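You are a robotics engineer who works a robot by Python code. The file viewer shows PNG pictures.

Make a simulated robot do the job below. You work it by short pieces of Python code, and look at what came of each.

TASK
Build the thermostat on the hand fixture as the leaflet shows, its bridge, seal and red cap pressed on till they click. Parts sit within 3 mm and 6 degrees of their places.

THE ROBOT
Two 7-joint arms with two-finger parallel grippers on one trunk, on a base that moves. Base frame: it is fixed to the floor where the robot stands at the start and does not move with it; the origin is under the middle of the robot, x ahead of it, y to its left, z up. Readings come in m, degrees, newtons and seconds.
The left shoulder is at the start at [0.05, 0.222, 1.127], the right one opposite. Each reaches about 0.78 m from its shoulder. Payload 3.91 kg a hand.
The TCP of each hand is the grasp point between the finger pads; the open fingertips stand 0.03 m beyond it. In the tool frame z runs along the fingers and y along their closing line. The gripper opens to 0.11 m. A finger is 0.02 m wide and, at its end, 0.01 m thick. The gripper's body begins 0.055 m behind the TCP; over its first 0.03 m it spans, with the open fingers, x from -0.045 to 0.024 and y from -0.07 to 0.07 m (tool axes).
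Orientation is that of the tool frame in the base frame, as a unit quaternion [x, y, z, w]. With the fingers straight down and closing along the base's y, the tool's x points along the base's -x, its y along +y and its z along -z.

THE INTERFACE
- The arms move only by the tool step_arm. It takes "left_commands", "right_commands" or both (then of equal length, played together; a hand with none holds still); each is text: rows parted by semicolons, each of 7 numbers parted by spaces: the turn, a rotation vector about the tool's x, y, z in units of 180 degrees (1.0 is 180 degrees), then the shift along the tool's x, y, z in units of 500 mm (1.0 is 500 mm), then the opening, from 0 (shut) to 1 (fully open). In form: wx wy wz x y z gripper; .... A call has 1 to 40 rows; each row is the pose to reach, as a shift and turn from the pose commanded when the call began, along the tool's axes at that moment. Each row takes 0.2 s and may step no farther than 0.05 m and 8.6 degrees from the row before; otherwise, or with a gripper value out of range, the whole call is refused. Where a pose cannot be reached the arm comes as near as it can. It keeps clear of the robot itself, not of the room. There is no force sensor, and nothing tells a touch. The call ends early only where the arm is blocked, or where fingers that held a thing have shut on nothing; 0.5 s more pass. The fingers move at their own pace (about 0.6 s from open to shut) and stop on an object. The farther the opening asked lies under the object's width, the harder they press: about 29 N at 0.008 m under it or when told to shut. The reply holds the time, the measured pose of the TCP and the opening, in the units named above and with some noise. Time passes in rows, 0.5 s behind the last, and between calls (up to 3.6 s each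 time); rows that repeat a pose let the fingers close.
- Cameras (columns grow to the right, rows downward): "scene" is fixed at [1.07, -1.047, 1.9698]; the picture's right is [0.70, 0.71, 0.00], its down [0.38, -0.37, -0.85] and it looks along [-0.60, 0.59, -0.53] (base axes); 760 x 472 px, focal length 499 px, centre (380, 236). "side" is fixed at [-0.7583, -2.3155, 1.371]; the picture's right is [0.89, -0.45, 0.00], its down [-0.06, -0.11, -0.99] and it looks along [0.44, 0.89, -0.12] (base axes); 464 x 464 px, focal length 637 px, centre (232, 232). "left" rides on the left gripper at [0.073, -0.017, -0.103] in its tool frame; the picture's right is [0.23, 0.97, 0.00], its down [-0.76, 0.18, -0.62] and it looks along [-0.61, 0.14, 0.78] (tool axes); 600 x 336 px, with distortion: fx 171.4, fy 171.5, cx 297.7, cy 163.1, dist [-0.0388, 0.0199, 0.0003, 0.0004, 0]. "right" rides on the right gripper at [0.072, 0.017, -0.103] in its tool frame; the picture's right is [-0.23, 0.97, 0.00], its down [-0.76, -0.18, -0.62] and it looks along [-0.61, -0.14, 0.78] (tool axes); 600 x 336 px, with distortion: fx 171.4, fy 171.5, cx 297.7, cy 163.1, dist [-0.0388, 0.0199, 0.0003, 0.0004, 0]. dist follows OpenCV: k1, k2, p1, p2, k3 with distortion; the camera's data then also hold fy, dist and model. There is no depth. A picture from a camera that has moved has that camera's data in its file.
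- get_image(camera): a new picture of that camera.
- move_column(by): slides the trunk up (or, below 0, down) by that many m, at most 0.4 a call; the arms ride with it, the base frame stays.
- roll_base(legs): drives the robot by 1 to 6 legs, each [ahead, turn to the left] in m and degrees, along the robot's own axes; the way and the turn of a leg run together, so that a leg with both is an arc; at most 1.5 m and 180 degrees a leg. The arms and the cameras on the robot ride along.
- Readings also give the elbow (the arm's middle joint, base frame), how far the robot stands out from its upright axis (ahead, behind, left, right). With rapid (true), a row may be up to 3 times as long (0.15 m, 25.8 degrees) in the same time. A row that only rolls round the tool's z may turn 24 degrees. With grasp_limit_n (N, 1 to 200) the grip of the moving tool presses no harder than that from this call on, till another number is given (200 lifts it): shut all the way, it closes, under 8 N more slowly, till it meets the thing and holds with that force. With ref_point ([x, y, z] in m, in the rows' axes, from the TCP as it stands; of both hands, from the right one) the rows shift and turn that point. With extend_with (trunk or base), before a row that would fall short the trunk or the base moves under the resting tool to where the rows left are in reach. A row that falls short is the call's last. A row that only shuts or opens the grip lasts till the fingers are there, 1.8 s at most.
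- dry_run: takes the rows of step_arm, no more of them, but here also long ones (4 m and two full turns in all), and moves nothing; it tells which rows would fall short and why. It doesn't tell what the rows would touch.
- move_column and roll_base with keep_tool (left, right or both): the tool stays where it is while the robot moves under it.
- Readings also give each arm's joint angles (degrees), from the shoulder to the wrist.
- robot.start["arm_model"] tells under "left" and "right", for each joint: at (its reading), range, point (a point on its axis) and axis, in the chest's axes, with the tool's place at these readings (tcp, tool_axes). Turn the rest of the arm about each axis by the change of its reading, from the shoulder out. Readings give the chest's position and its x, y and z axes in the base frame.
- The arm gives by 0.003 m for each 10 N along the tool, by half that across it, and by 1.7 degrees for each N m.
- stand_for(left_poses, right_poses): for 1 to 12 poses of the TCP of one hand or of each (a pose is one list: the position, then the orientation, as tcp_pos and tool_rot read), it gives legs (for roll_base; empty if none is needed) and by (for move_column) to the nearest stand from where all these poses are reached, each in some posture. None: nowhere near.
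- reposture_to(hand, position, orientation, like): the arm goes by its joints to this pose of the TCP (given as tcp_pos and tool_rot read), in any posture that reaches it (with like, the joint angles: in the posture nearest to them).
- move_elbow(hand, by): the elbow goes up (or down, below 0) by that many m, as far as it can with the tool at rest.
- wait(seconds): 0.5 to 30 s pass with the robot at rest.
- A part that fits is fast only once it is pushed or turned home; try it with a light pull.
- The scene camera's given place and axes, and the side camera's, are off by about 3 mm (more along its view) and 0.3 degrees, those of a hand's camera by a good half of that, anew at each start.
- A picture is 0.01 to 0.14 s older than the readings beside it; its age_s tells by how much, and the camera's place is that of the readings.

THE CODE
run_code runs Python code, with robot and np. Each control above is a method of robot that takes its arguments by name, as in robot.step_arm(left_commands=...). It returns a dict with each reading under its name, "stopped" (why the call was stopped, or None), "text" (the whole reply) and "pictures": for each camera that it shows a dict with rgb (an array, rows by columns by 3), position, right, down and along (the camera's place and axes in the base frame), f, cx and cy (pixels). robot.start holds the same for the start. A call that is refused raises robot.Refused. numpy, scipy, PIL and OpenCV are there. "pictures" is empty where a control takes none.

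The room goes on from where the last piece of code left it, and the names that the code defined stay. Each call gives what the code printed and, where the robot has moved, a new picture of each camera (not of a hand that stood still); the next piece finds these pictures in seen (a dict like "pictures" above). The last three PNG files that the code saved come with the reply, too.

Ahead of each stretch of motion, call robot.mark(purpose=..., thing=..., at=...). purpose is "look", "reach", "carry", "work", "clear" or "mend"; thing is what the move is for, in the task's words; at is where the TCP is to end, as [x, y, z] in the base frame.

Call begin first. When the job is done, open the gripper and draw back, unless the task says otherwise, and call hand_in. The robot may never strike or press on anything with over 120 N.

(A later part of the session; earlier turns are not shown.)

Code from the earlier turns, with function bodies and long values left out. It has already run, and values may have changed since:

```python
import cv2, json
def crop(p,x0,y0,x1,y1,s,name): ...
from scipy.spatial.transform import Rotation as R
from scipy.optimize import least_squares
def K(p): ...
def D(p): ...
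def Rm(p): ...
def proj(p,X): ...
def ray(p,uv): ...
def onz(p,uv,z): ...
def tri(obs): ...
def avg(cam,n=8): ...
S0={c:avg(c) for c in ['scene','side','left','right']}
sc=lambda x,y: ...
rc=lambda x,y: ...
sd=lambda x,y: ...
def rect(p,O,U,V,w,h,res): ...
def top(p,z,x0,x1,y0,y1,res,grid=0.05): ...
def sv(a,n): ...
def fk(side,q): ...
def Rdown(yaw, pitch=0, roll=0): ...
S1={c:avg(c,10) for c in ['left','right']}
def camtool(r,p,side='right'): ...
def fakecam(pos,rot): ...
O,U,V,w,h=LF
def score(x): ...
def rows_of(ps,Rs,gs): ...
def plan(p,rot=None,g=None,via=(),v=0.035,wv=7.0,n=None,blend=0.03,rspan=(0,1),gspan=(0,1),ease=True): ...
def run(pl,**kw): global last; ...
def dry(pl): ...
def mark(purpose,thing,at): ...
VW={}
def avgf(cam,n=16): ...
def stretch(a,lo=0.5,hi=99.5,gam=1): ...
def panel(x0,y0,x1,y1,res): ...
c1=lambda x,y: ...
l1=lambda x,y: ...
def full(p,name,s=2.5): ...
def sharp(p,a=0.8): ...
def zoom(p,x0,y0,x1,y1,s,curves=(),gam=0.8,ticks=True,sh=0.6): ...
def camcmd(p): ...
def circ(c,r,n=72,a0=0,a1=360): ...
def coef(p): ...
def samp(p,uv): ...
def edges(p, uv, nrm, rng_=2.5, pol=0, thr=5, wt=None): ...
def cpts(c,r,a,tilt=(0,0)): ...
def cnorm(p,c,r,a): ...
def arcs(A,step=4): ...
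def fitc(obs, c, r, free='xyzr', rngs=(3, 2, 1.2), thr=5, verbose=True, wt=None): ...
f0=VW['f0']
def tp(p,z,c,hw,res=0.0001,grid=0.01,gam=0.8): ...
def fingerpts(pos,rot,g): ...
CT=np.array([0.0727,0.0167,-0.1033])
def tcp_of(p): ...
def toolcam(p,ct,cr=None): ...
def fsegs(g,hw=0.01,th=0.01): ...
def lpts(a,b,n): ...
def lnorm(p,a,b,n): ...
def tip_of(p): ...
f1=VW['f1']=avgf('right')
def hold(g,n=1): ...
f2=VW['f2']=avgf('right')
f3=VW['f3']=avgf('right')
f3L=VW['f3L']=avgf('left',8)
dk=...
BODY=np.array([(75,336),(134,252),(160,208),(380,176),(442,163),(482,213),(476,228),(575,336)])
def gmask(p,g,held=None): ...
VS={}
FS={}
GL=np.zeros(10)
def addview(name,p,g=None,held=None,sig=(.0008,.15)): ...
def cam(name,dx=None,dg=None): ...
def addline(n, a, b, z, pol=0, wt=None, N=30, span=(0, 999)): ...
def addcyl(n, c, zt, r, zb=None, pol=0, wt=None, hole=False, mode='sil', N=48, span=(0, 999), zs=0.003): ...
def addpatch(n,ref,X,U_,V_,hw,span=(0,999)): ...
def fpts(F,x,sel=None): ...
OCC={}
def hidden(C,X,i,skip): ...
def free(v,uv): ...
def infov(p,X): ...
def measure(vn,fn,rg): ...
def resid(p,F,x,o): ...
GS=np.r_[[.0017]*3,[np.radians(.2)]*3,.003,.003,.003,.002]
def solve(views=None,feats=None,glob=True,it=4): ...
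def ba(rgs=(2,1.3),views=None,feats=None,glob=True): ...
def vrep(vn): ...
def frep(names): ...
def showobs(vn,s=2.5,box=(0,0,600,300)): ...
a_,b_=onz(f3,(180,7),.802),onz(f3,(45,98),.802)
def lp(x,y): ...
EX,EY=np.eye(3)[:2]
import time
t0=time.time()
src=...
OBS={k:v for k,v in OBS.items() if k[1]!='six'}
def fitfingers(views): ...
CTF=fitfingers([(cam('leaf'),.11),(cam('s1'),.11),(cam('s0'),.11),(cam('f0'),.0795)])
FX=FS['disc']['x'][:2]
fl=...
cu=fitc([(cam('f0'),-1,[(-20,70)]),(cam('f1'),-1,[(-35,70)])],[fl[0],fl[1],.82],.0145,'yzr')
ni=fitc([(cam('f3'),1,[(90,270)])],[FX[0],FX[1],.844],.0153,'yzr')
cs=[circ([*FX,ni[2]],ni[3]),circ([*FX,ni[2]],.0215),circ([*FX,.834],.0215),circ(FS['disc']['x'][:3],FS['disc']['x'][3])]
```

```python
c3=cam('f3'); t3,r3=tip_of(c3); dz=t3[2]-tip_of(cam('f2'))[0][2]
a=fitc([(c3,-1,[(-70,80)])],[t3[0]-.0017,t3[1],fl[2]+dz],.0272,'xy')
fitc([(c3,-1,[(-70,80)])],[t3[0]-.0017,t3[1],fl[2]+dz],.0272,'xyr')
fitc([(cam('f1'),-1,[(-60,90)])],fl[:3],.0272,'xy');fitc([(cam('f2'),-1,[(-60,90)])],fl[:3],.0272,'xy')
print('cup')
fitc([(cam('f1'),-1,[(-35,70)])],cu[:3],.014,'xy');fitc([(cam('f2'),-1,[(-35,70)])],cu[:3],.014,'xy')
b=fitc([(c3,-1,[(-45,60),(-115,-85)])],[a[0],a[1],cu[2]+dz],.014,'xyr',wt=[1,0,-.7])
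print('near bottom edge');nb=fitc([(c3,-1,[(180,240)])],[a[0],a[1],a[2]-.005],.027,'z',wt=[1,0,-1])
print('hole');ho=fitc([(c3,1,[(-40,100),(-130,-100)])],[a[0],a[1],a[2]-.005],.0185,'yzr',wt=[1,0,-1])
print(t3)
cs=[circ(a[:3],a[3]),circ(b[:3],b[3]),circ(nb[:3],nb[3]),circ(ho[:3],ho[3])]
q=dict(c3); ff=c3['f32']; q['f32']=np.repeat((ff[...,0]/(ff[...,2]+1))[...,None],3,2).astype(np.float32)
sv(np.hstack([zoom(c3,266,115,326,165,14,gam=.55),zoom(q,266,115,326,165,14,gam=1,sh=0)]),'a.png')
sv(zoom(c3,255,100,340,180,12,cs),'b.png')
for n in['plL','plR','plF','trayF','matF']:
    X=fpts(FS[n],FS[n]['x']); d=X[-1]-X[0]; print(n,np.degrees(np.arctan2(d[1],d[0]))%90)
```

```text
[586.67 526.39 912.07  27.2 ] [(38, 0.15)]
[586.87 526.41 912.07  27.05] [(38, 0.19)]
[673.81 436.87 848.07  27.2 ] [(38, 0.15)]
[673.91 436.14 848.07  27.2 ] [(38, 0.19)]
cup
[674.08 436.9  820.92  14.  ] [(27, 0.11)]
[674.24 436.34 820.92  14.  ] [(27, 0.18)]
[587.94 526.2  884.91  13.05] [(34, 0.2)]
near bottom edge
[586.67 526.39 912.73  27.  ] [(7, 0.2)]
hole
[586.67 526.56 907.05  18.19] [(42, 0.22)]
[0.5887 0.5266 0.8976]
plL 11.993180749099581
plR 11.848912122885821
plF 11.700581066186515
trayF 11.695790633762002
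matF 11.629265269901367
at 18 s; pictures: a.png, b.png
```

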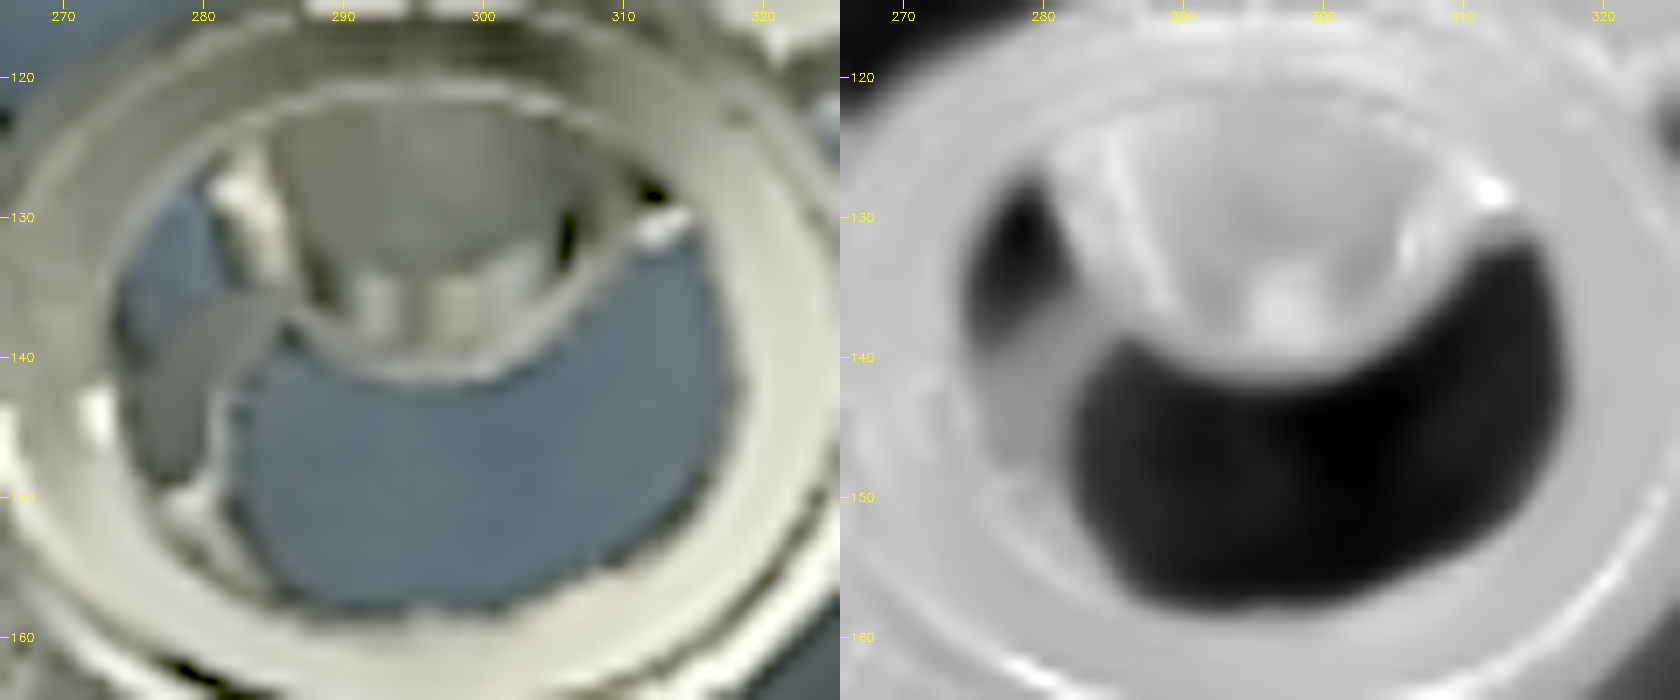

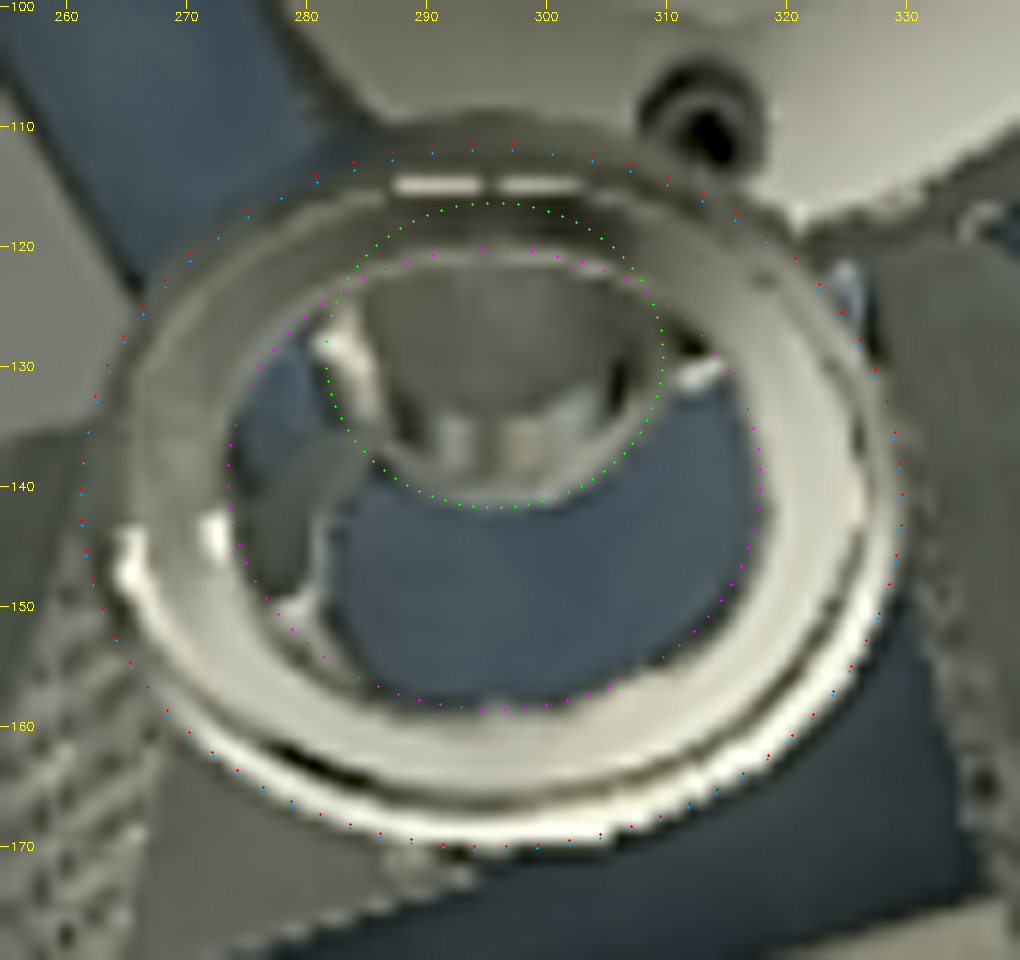

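```python
def pol(X,c): return 'r %.1f az %.1f z %.1f'%(np.hypot(*(X[:2]-c[:2]))*1000,np.degrees(np.arctan2(X[1]-c[1],X[0]-c[0])),X[2]*1000)
for u0,u1 in [((286.3,124),(280,150)),((311,109),(313.5,130.5))]:
    X,e=tri([(cam('f0'),u0),(cam('f1'),u1)]); print(pol(X,fl),e)
for uv in [(286,138.3),(281.7,142.5),(281.5,150),(285,157),(281.8,134.5),(275,139.5),(310,133),(315,131.5),(310.5,126)]:
    print(uv,[pol(onz(c3,uv,z+dz)-[0,0,dz],a) for z in(.815,.821,.83,.84)])
f3S=avgf('scene',8); f3D=avgf('side',8)
def around(p,X,h,s,cs=(),**k):
    u,v=proj(p,X).round().astype(int); H,W=p['rgb'].shape[:2]; u=int(np.clip(u,h,W-h)); v=int(np.clip(v,h,H-h)); return zoom(p,u-h,v-h,u+h,v+h,s,cs,**k)
Xc=a[:3]-[0,0,.02]
sv(np.hstack([around(f3S,Xc,16,17),around(f3D,Xc,16,17),around(f3L,Xc,34,8)]),'a.png')
sv(np.hstack([around(cam('f0'),fl[:3],30,14,gam=.5),around(cam('f1'),fl[:3]-[0,0,.01],42,10,gam=.5)]),'b.png')
sv(np.hstack([around(cam('s0'),fl[:3]-[0,0,.02],20,14,gam=.5),around(S0['scene'],fl[:3]-[0,0,.02],14,20,gam=.6),around(VW['f0L'],fl[:3]-[0,0,.02],20,14,gam=.6)]),'c.png')
```

```text
r 16.1 az -61.9 z 843.9 [ 0.1634  0.0434 -0.119  -0.0315]
r 16.4 az 120.6 z 841.4 [-0.1238  0.0149  0.0886 -0.0106]
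(286, 138.3) ['r 16.9 az -47.1 z 815.0', 'r 13.9 az -53.9 z 821.0', 'r 10.0 az -71.6 z 830.0', 'r 8.0 az -107.6 z 840.0']
(281.7, 142.5) ['r 23.6 az -49.3 z 815.0', 'r 20.4 az -54.3 z 821.0', 'r 15.9 az -65.4 z 830.0', 'r 12.2 az -86.3 z 840.0']
(281.5, 150) ['r 31.8 az -40.3 z 815.0', 'r 27.9 az -43.1 z 821.0', 'r 22.3 az -49.0 z 830.0', 'r 16.5 az -60.3 z 840.0']
(285, 157) ['r 39.0 az -29.6 z 815.0', 'r 34.6 az -31.0 z 821.0', 'r 28.0 az -33.9 z 830.0', 'r 20.9 az -39.3 z 840.0']
(281.8, 134.5) ['r 16.7 az -67.1 z 815.0', 'r 14.5 az -76.6 z 821.0', 'r 12.3 az -96.4 z 830.0', 'r 12.0 az -123.3 z 840.0']
(275, 139.5) ['r 25.8 az -65.9 z 815.0', 'r 23.1 az -71.7 z 821.0', 'r 19.7 az -83.3 z 830.0', 'r 17.2 az -100.8 z 840.0']
(310, 133) ['r 16.1 az 48.5 z 815.0', 'r 14.3 az 58.9 z 821.0', 'r 12.7 az 79.1 z 830.0', 'r 13.2 az 103.7 z 840.0']
(315, 131.5) ['r 19.8 az 59.5 z 815.0', 'r 18.4 az 68.3 z 821.0', 'r 17.1 az 83.8 z 830.0', 'r 17.4 az 102.1 z 840.0']
(310.5, 126) ['r 14.1 az 76.3 z 815.0', 'r 13.9 az 88.6 z 821.0', 'r 14.6 az 106.6 z 830.0', 'r 16.9 az 123.0 z 840.0']
at 18 s; pictures: a.png, b.png, c.png
```

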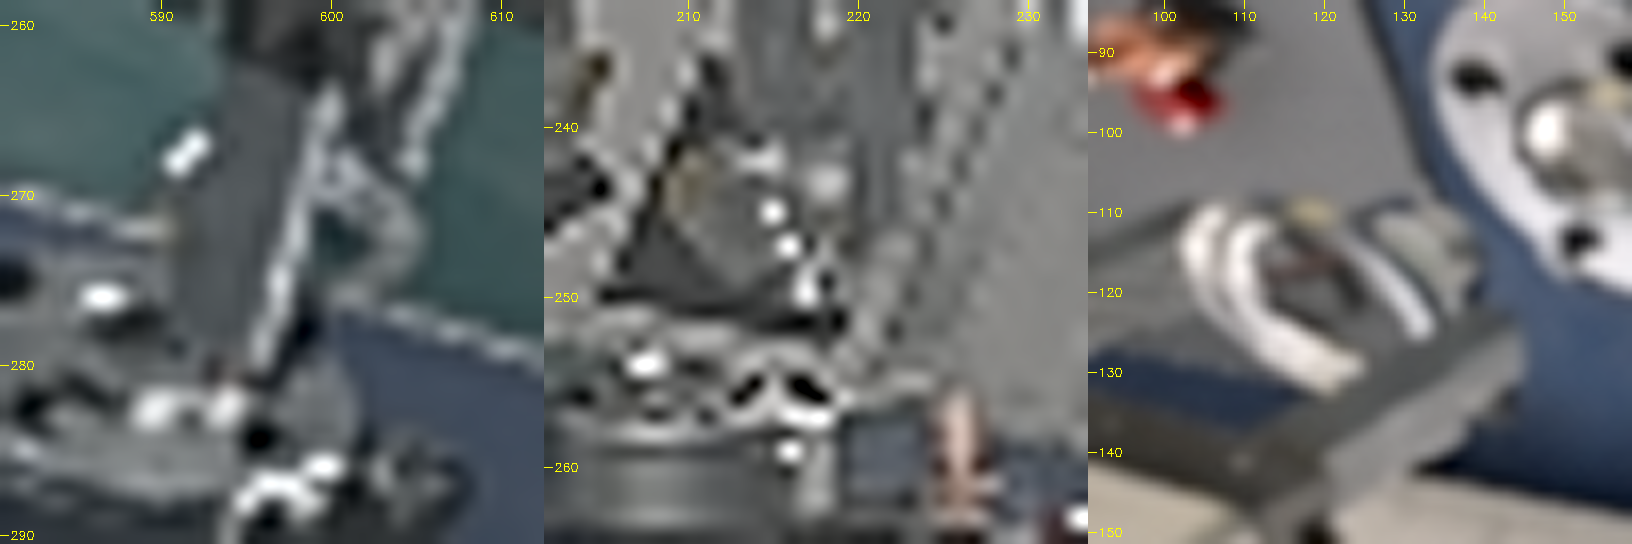

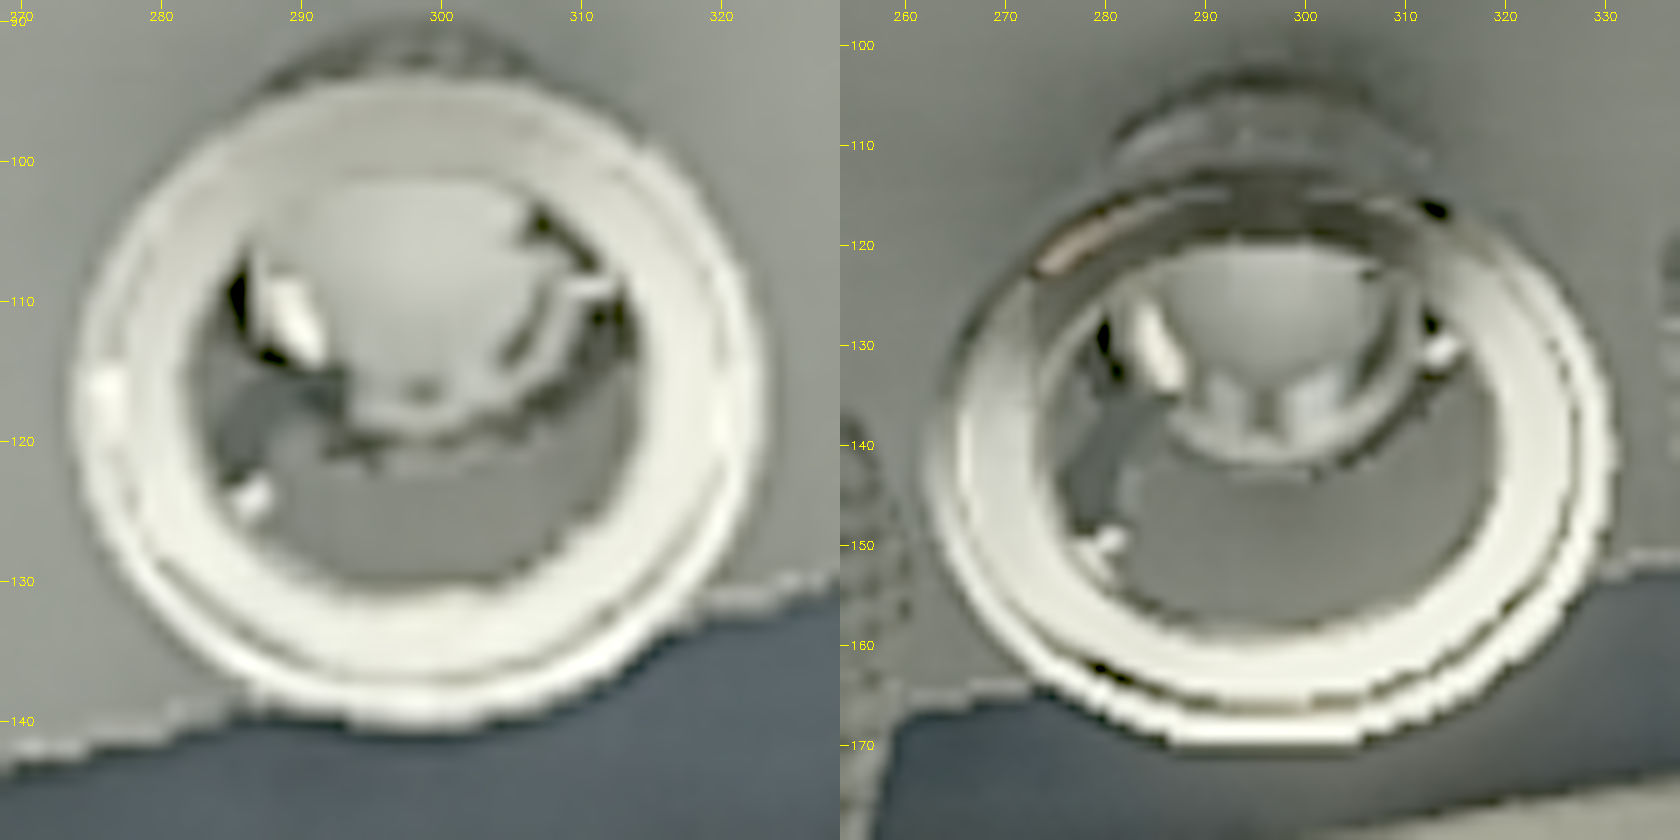

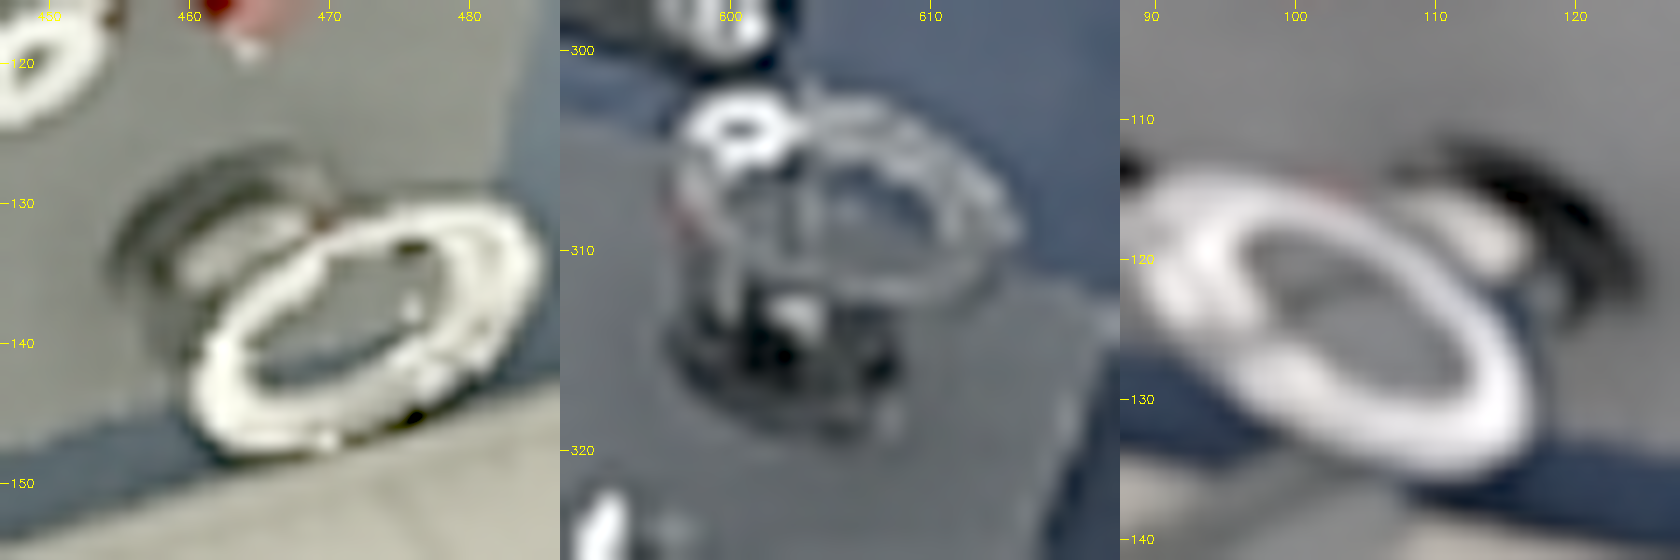

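```python
def snap(name,held=None,n=12):
    VW[name]=avgf('right',n); addview(name,VW[name],held=held); ba((3,2,1.3),[name],[],False); vrep(name); return cam(name)
run(plan([0.5588,0.5533,0.905],Rdown(-9),via=[[0.5588,0.5533,0.923]],v=0.015,blend=0.015,rspan=(0,.8)))
c4=snap('f4',(.03,.015,.03)); t4,_=tip_of(c4); dz=t4[2]-tip_of(cam('f2'))[0][2]
a=fitc([(c4,-1,[(-80,70)])],[t4[0]-.0019,t4[1],fl[2]+dz],.0272,'xy')
cs=[circ(a[:3],a[3]),circ([*FX,.8475],.0158),circ([*FX,.8475],.0215),circ([a[0],a[1],.8209+dz],.014)]
sv(zoom(c4,235,75,360,185,10,cs),'a.png'); sv(showobs('f4'),'b.png')
f4L=avgf('left',8); sv(around(f4L,[*FX,.86],45,11),'c.png')
```

```text
t 19.7 stopped None cmd [0.5588 0.5533 0.905 ] err mm [0.  0.9 0.2] rot err [0.12 0.11 0.17] gap 0.0532 q [87.7, 6.1, -93.4, 85.1, -92.0, 86.1, -79.3] chest [0.1587, 0.4167, 1.1283]
f4 nf 15 med 0.21 sd [0.13 0.26 0.07] tip [559.19 552.97 876.8 ] tip-cmd [ 0.39 -0.33 -0.2 ] rot [ 0.14 -0.17  0.3 ]
[557.06 553.08 891.27  27.2 ] [(37, 0.1)]
at 20 s; pictures: scene, right, side, a.png, b.png, c.png
```

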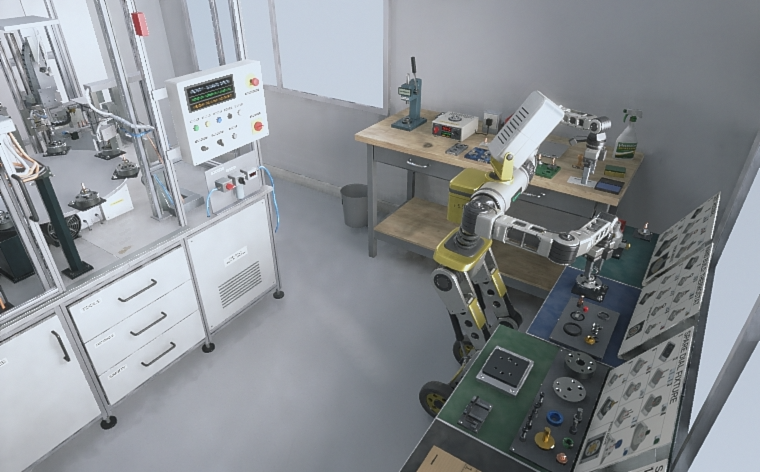

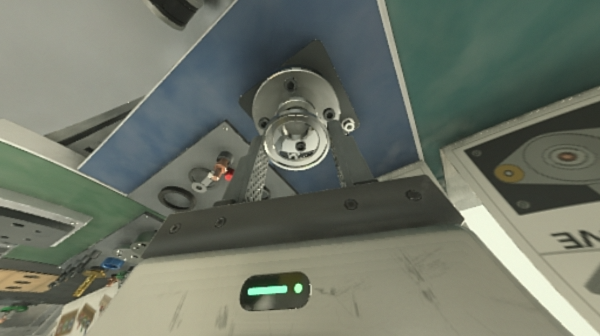

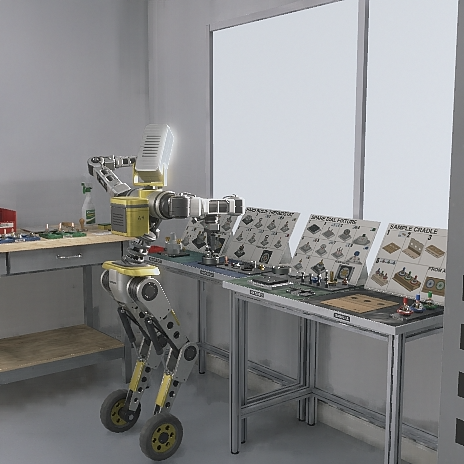

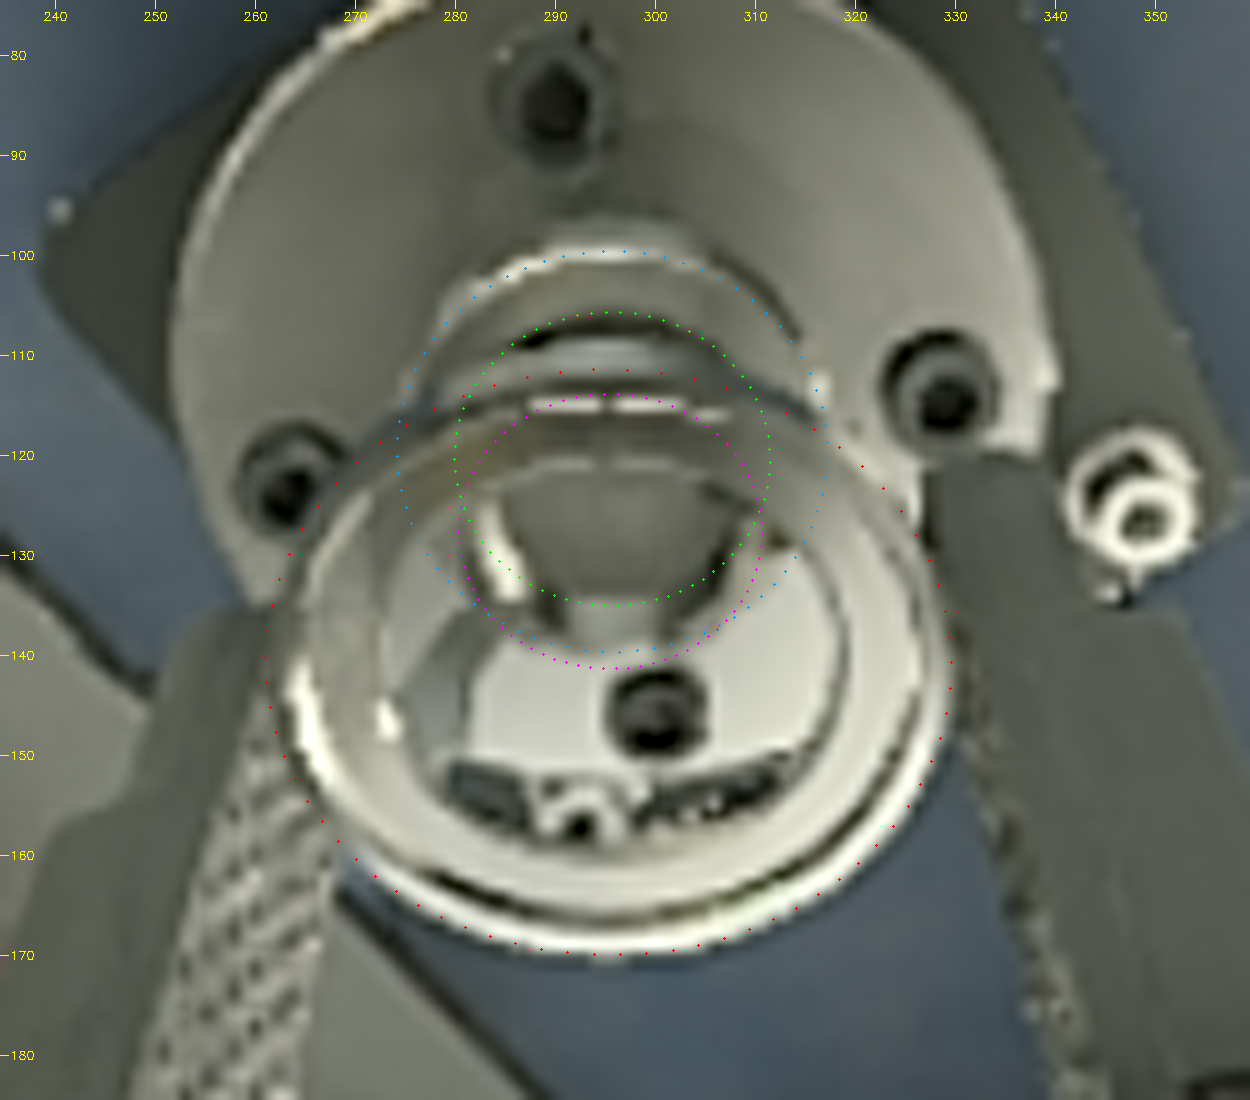

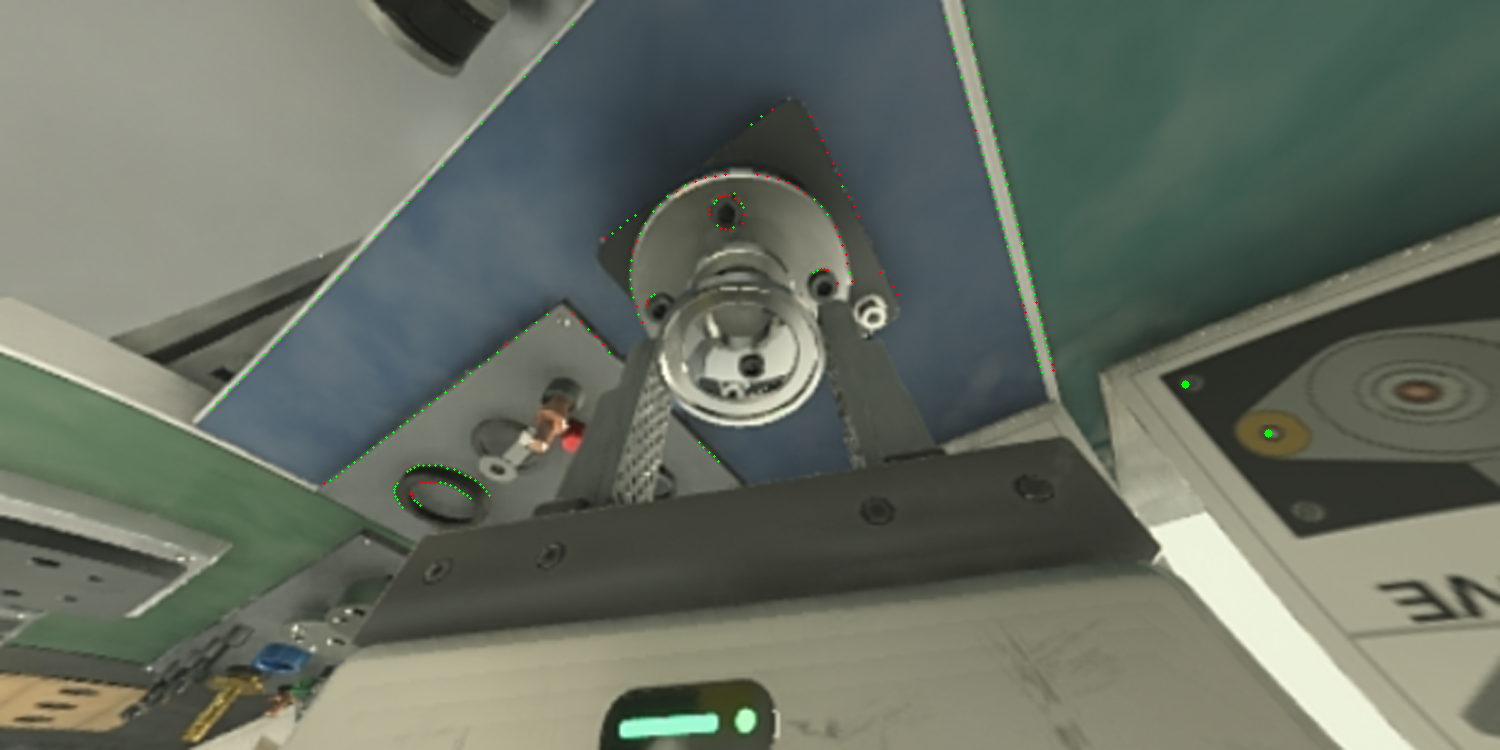

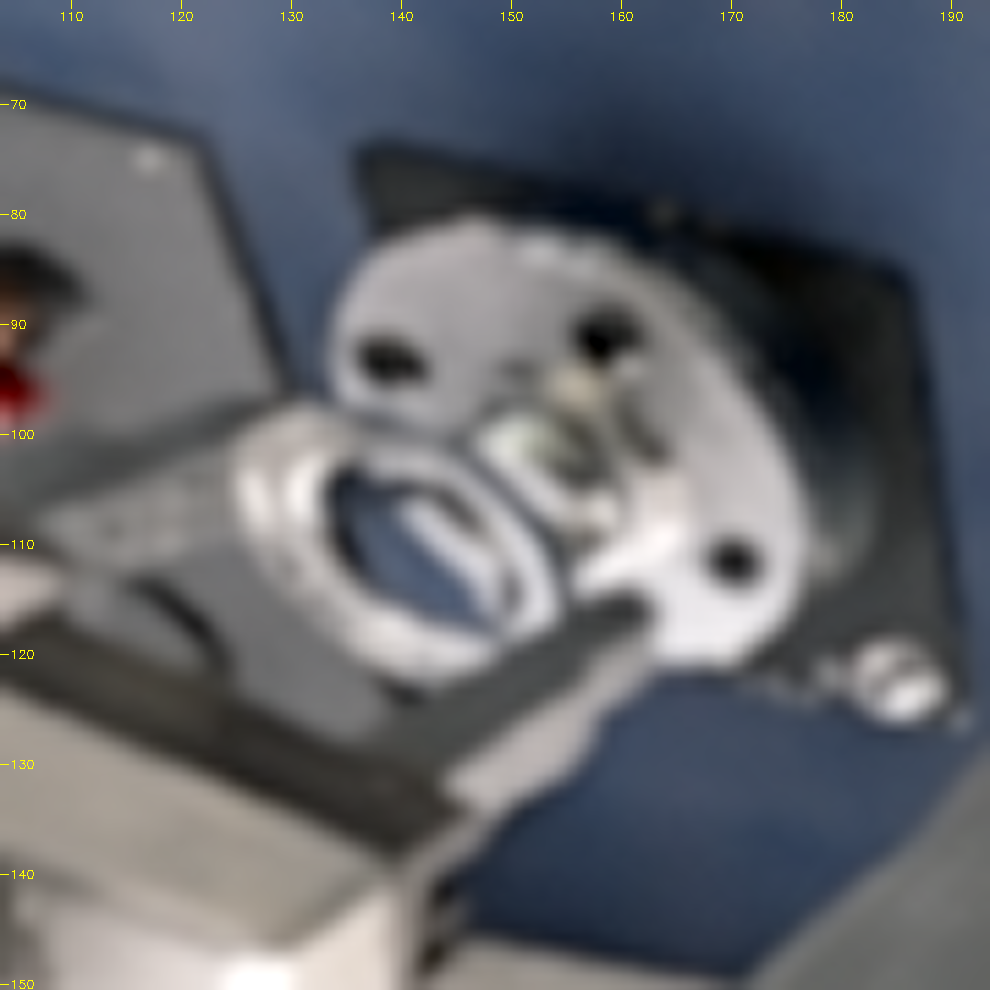

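```python
def dropf(*names):
    for n in names:
        FS.pop(n,None)
        for k in [k for k in OBS if k[1]==n]: del OBS[k]
for i,(u3,u4) in enumerate([((319.5,37.3),(290.3,85)),((282.4,77.8),(263.2,123.4)),((349.3,79.6),(328.9,115.2)),((313.5,110.7),(300.3,146.7))]):
    X,e=tri([(cam('f3'),u3),(cam('f4'),u4)]); print(X,e); dropf('discs%d'%i)
    addcyl('disch%d'%i,X,X[2],.0031,pol=1,N=20,mode='top')
dropf('disc'); addcyl('disc',FX,.8365,.046,pol=-1,mode='top',N=72)
ba((2,1.5,1.3)); print(GL*1000)
for v in VS: vrep(v)
frep([f for f in FS if f[:3] in('dis','cap','sea','val','tra','plL','plF','plR')])
print(np.mean([FS['disch%d'%i]['x'][:3] for i in range(4)],0))
fl=fitc([(cam('f0'),-1,[(-90,90)]),(cam('f1'),-1,[(-95,95)]),(cam('s1'),-1,[(-110,70)]),(cam('s0'),-1,[(-30,130)])],fl[:3],.0272)
c4=cam('f4'); t4,_=tip_of(c4); dz=t4[2]-tip_of(cam('f2'))[0][2]
a=fitc([(c4,-1,[(-80,70)])],[t4[0]-.0019,t4[1],fl[2]+dz],fl[3],'xy')
sv(np.vstack([showobs('f3'),showobs('f4')]),'b.png')
```

```text
[0.5248 0.5611 0.844 ] [-0.0611 -0.0482  0.0714  0.0402]
[0.5497 0.5202 0.8431] [-0.4959 -0.389   0.5915  0.327 ]
[0.5652 0.5856 0.8447] [-0.0042 -0.0035  0.0047  0.0028]
[0.5894 0.5457 0.845 ] [-0.0864 -0.0702  0.0981  0.0589]
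[ 0.0093 -0.663   0.1505  0.342  -0.9163  2.7205 -0.5321 -0.4792 -0.4205  0.6674]
s0 nf 21 med 0.19 sd [1.05 1.12 1.09] tip [ 403.99    0.97 1121.63] 
s1 nf 36 med 0.20 sd [0.59 0.63 0.53] tip [ 550.15  508.42 1121.78] tip-cmd [-0.35 -0.58  1.38] rot [ 0.06 -0.17  0.21]
leaf nf 23 med 0.03 sd [0.56 0.57 0.59] tip [ 738.1   566.15 1005.27] tip-cmd [ 0.28  0.39 -0.01] rot [ 0.03 -0.15  0.03]
f0 nf 22 med 0.11 sd [0.34 0.38 0.33] tip [668.32 434.91 897.44] tip-cmd [ 0.32 -1.09  0.44] rot [ 0.22 -0.21  0.07]
f1 nf 14 med 0.11 sd [0.36 0.38 0.37] tip [675.43 437.02 834.09] tip-cmd [ 0.43 -0.98  0.09] rot [ 0.16 -0.06  0.05]
f2 nf 14 med 0.10 sd [0.36 0.38 0.37] tip [675.38 437.01 834.1 ] tip-cmd [ 0.38 -0.99  0.1 ] rot [ 0.12 -0.06  0.05]
f3 nf 22 med 0.11 sd [0.38 0.41 0.33] tip [588.37 526.74 897.92] tip-cmd [ 0.37 -0.26  0.92] rot [0.15 0.04 0.18]
f4 nf 14 med 0.11 sd [0.45 0.47 0.38] tip [559.   553.04 877.3 ] tip-cmd [ 0.2  -0.26  0.3 ] rot [ 0.1  -0.07  0.35]
trayF [  0.92   1.27 808.58] sd [0.87 1.02 1.03] 5 [('s0', 0.19), ('s1', 0.1), ('f0', 0.19), ('f3', 0.1), ('f4', 0.1)]
trayL [ -1.48  -1.16 807.83] sd [0.93 0.96 0.97] 7 [('s0', 0.11), ('s1', 0.25), ('f0', 0.11), ('f1', 0.21), ('f2', 0.19), ('f3', 0.1), ('f4', 0.1)]
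trayB [ -4.27  -0.94 807.81] sd [1.29 1.11 1.43] 6 [('s0', 0.05), ('s1', 0.26), ('f0', 0.2), ('f1', 0.21), ('f2', 0.3), ('f3', 0.05)]
plL [  2.71   4.16 803.37] sd [0.96 0.94 1.32] 3 [('s1', 0.1), ('f3', 0.1), ('f4', 0.38)]
plR [ -0.58   0.8  801.67] sd [0.96 0.93 1.  ] 6 [('s0', 0.1), ('s1', 0.1), ('f0', 0.08), ('f1', 0.19), ('f2', 0.1), ('f3', 0.14)]
plF [ -1.17  -0.52 801.57] sd [0.88 0.87 1.15] 4 [('s0', 0.44), ('s1', 0.28), ('f3', 0.12), ('f4', 0.16)]
cap [615.05 420.46 820.21   6.45  10.09] sd [0.87 0.95 1.12 0.08 0.96] 6 [('s0', 0.34), ('s1', 0.24), ('f0', 0.23), ('f1', 0.17), ('f2', 0.19), ('f3', 0.22)]
sealo [631.06 295.07 817.21  30.08   8.67] sd [0.97 1.05 1.04 0.13 0.29] 7 [('s0', 0.18), ('s1', 0.1), ('f0', 0.15), ('f1', 0.1), ('f2', 0.09), ('f3', 0.1), ('f4', 0.11)]
seali [631.42 293.9  816.46  24.35   5.2 ] sd [0.97 1.07 1.06 0.22 0.47] 7 [('s0', 0.39), ('s1', 0.17), ('f0', 0.2), ('f1', 0.18), ('f2', 0.15), ('f3', 0.11), ('f4', 0.29)]
valve [697.26 277.66 820.58  16.45   1.  ] sd [1.06 1.18 1.17 0.14 0.35] 5 [('s1', 0.21), ('f0', 0.11), ('f1', 0.1), ('f2', 0.1), ('f3', 0.11)]
discsix [614.56 565.88 807.02] sd [0.84 1.05 1.19] 3 [('f0', 0.01), ('f1', 0.01), ('f2', 0.02)]
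disch0 [524.39 560.93 845.76   3.22   0.  ] sd [0.85 0.94 1.03 0.08 3.  ] 4 [('s0', 0.31), ('s1', 0.21), ('f3', 0.2), ('f4', 0.11)]
disch1 [550.17 520.73 845.67   3.49   0.  ] sd [0.88 0.95 1.05 0.17 3.  ] 3 [('s0', 0.17), ('s1', 0.37), ('f3', 0.12)]
disch2 [565.29 585.97 845.28   3.35   0.  ] sd [0.88 0.94 1.09 0.14 3.  ] 4 [('s0', 0.09), ('s1', 0.73), ('f3', 0.08), ('f4', 0.13)]
disch3 [589.97 545.22 846.14   3.16   0.  ] sd [0.84 1.06 1.28 0.1  3.  ] 3 [('s0', 0.19), ('s1', 0.72), ('f0', 0.11)]
disc [557.37 552.91 837.38  45.72   0.  ] sd [0.83 0.92 0.95 0.1  3.  ] 7 [('s0', 0.56), ('s1', 0.3), ('f0', 0.2), ('f1', 0.38), ('f2', 0.48), ('f3', 0.11), ('f4', 0.22)]
[0.5575 0.5532 0.8457]
[673.6  437.14 848.42  27.26] [(45, 0.1), (48, 0.19), (45, 0.3), (40, 0.1)]
[556.92 553.12 891.63  27.26] [(37, 0.1)]
at 20 s; pictures: b.png
```

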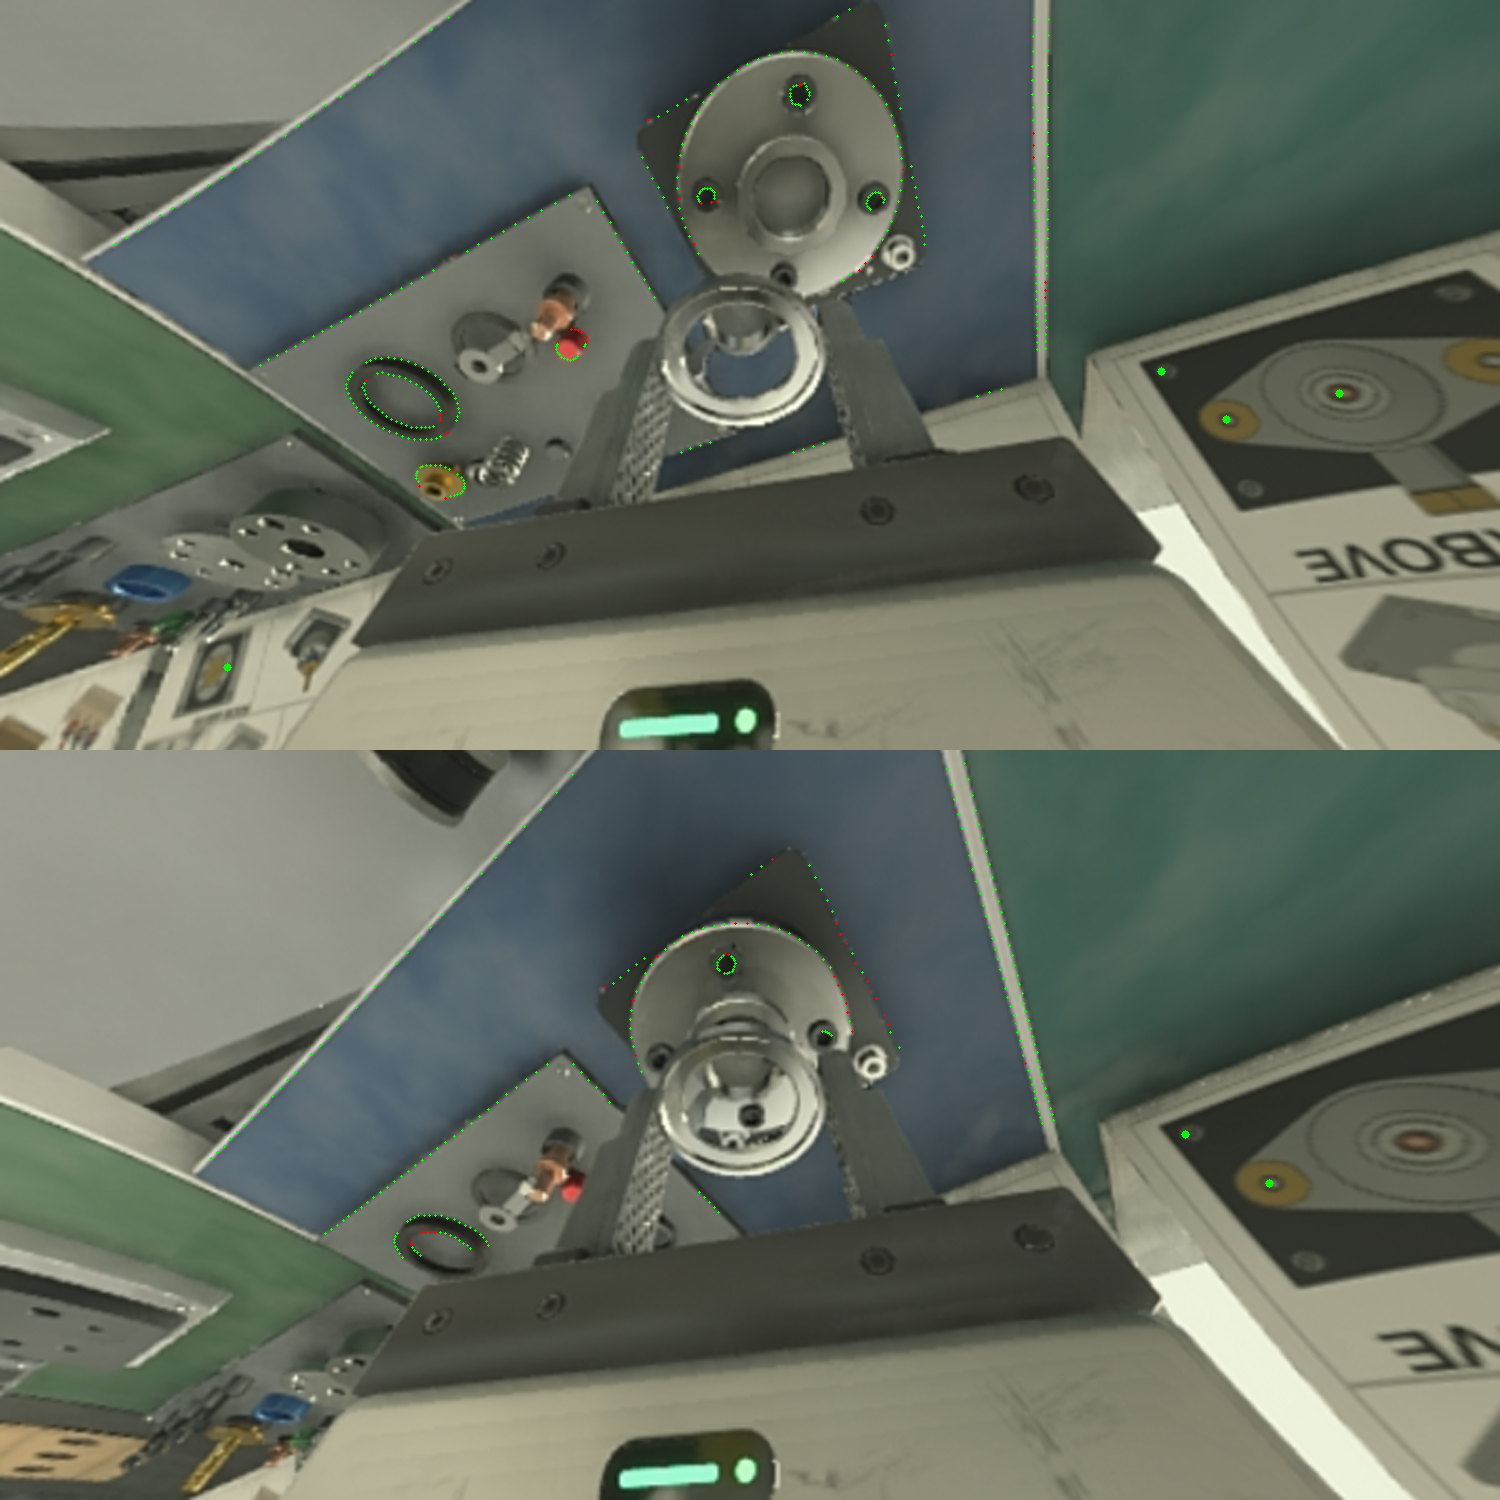

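```python
FX=np.array([.5574,.5530])
run(plan([0.5591,0.5532,0.8915],v=0.005))
c5=snap('f5',(.03,.015,.022)); t5,_=tip_of(c5); dz=t5[2]-tip_of(cam('f2'))[0][2]
a=fitc([(c5,-1,[(-80,70)])],[t5[0]-.0019,t5[1],fl[2]+dz],fl[3],'xy')
cs=[circ(a[:3],a[3]),circ([*FX,.8475],.0158),circ([*FX,.8475],.0215),circ([a[0],a[1],.8209+dz],.014)]
sv(zoom(c5,235,75,360,185,10,cs),'a.png')
```

```text
t 20.8 stopped None cmd [0.5591 0.5532 0.8915] err mm [ 0.4 -0.6 -0.6] rot err [0.12 0.11 0.17] gap 0.0532 q [86.4, 6.0, -94.4, 84.7, -93.1, 84.8, -79.5] chest [0.1587, 0.4167, 1.1283]
f5 nf 13 med 0.11 sd [0.11 0.2  0.06] tip [559.04 552.73 863.58] tip-cmd [-0.06 -0.47  0.08] rot [ 0.08 -0.08  0.4 ]
[557.   552.86 877.9   27.26] [(38, 0.11)]
at 21 s; pictures: scene, right, side, a.png
```

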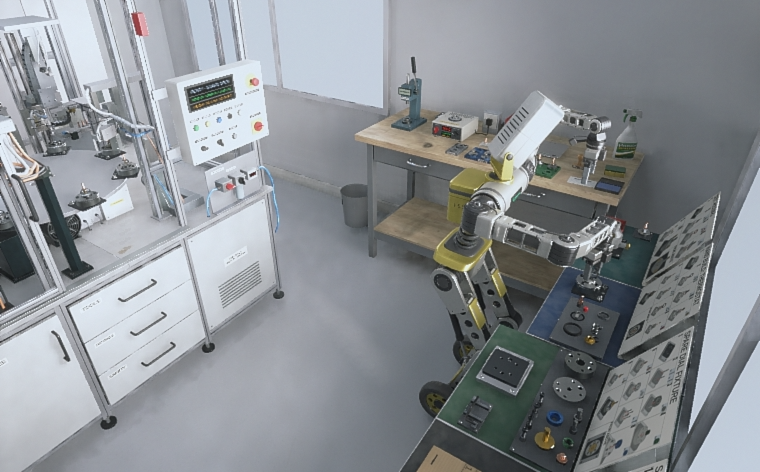

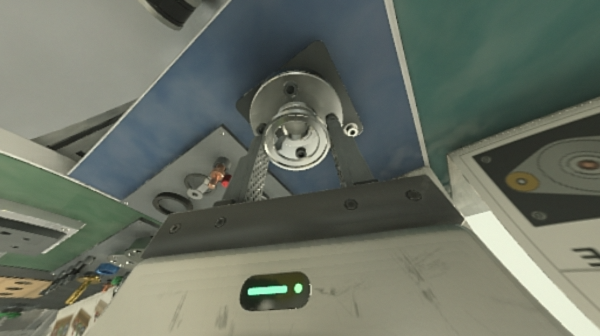

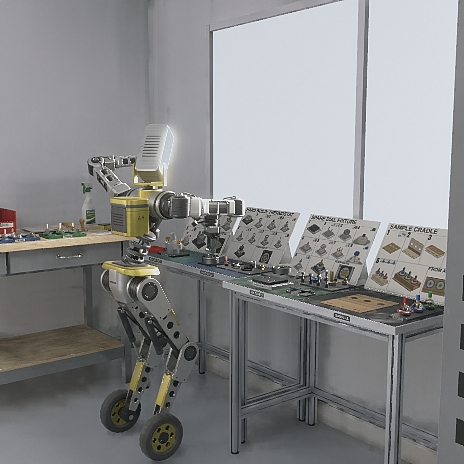

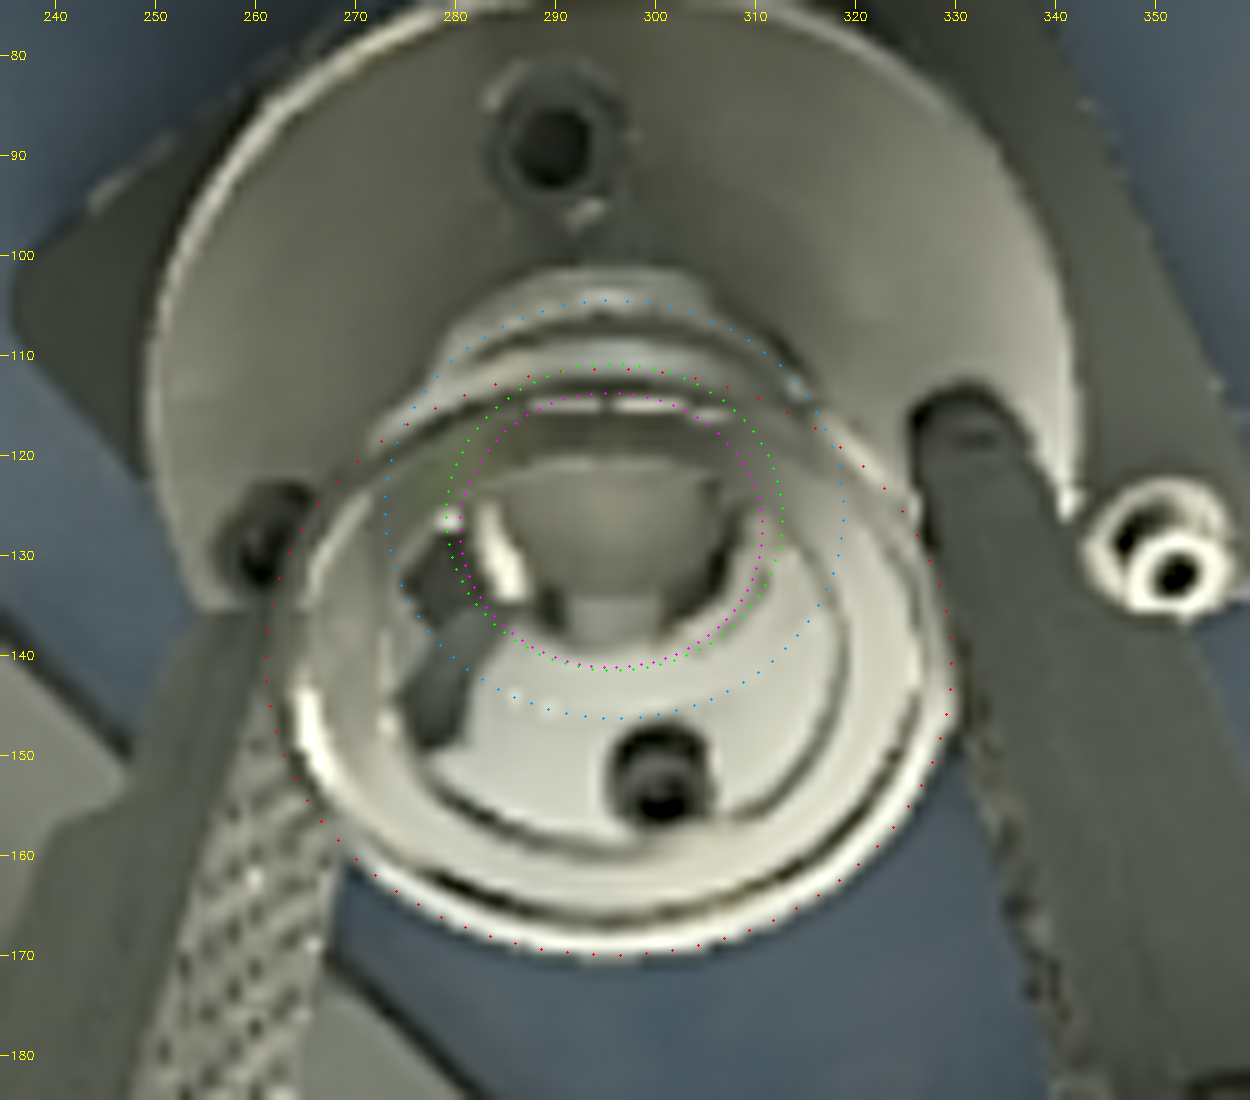

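```python
run(plan([0.5593,0.5533,0.890],n=1))
c6=snap('f6',(.03,.015,.022)); t6,_=tip_of(c6); dz=t6[2]-tip_of(cam('f2'))[0][2]
a=fitc([(c6,-1,[(-80,70)])],[t6[0]-.0019,t6[1],fl[2]+dz],fl[3],'xy')
sv(np.hstack([zoom(c5,250,95,345,180,9),zoom(c6,250,95,345,180,9)]),'a.png')
```

```text
t 21.2 stopped None cmd [0.5593 0.5533 0.89  ] err mm [ 0.2 -0.7  0.9] rot err [ 0.11 -0.01  0.17] gap 0.0532 q [86.4, 6.0, -94.4, 84.7, -93.2, 84.8, -79.4] chest [0.1586, 0.4167, 1.1283]
f6 nf 13 med 0.11 sd [0.11 0.2  0.06] tip [559.01 552.71 863.56] tip-cmd [-0.29 -0.59  1.56] rot [ 0.08 -0.09  0.4 ]
[556.98 552.84 877.88  27.26] [(38, 0.1)]
at 21 s; pictures: scene, side, a.png
```

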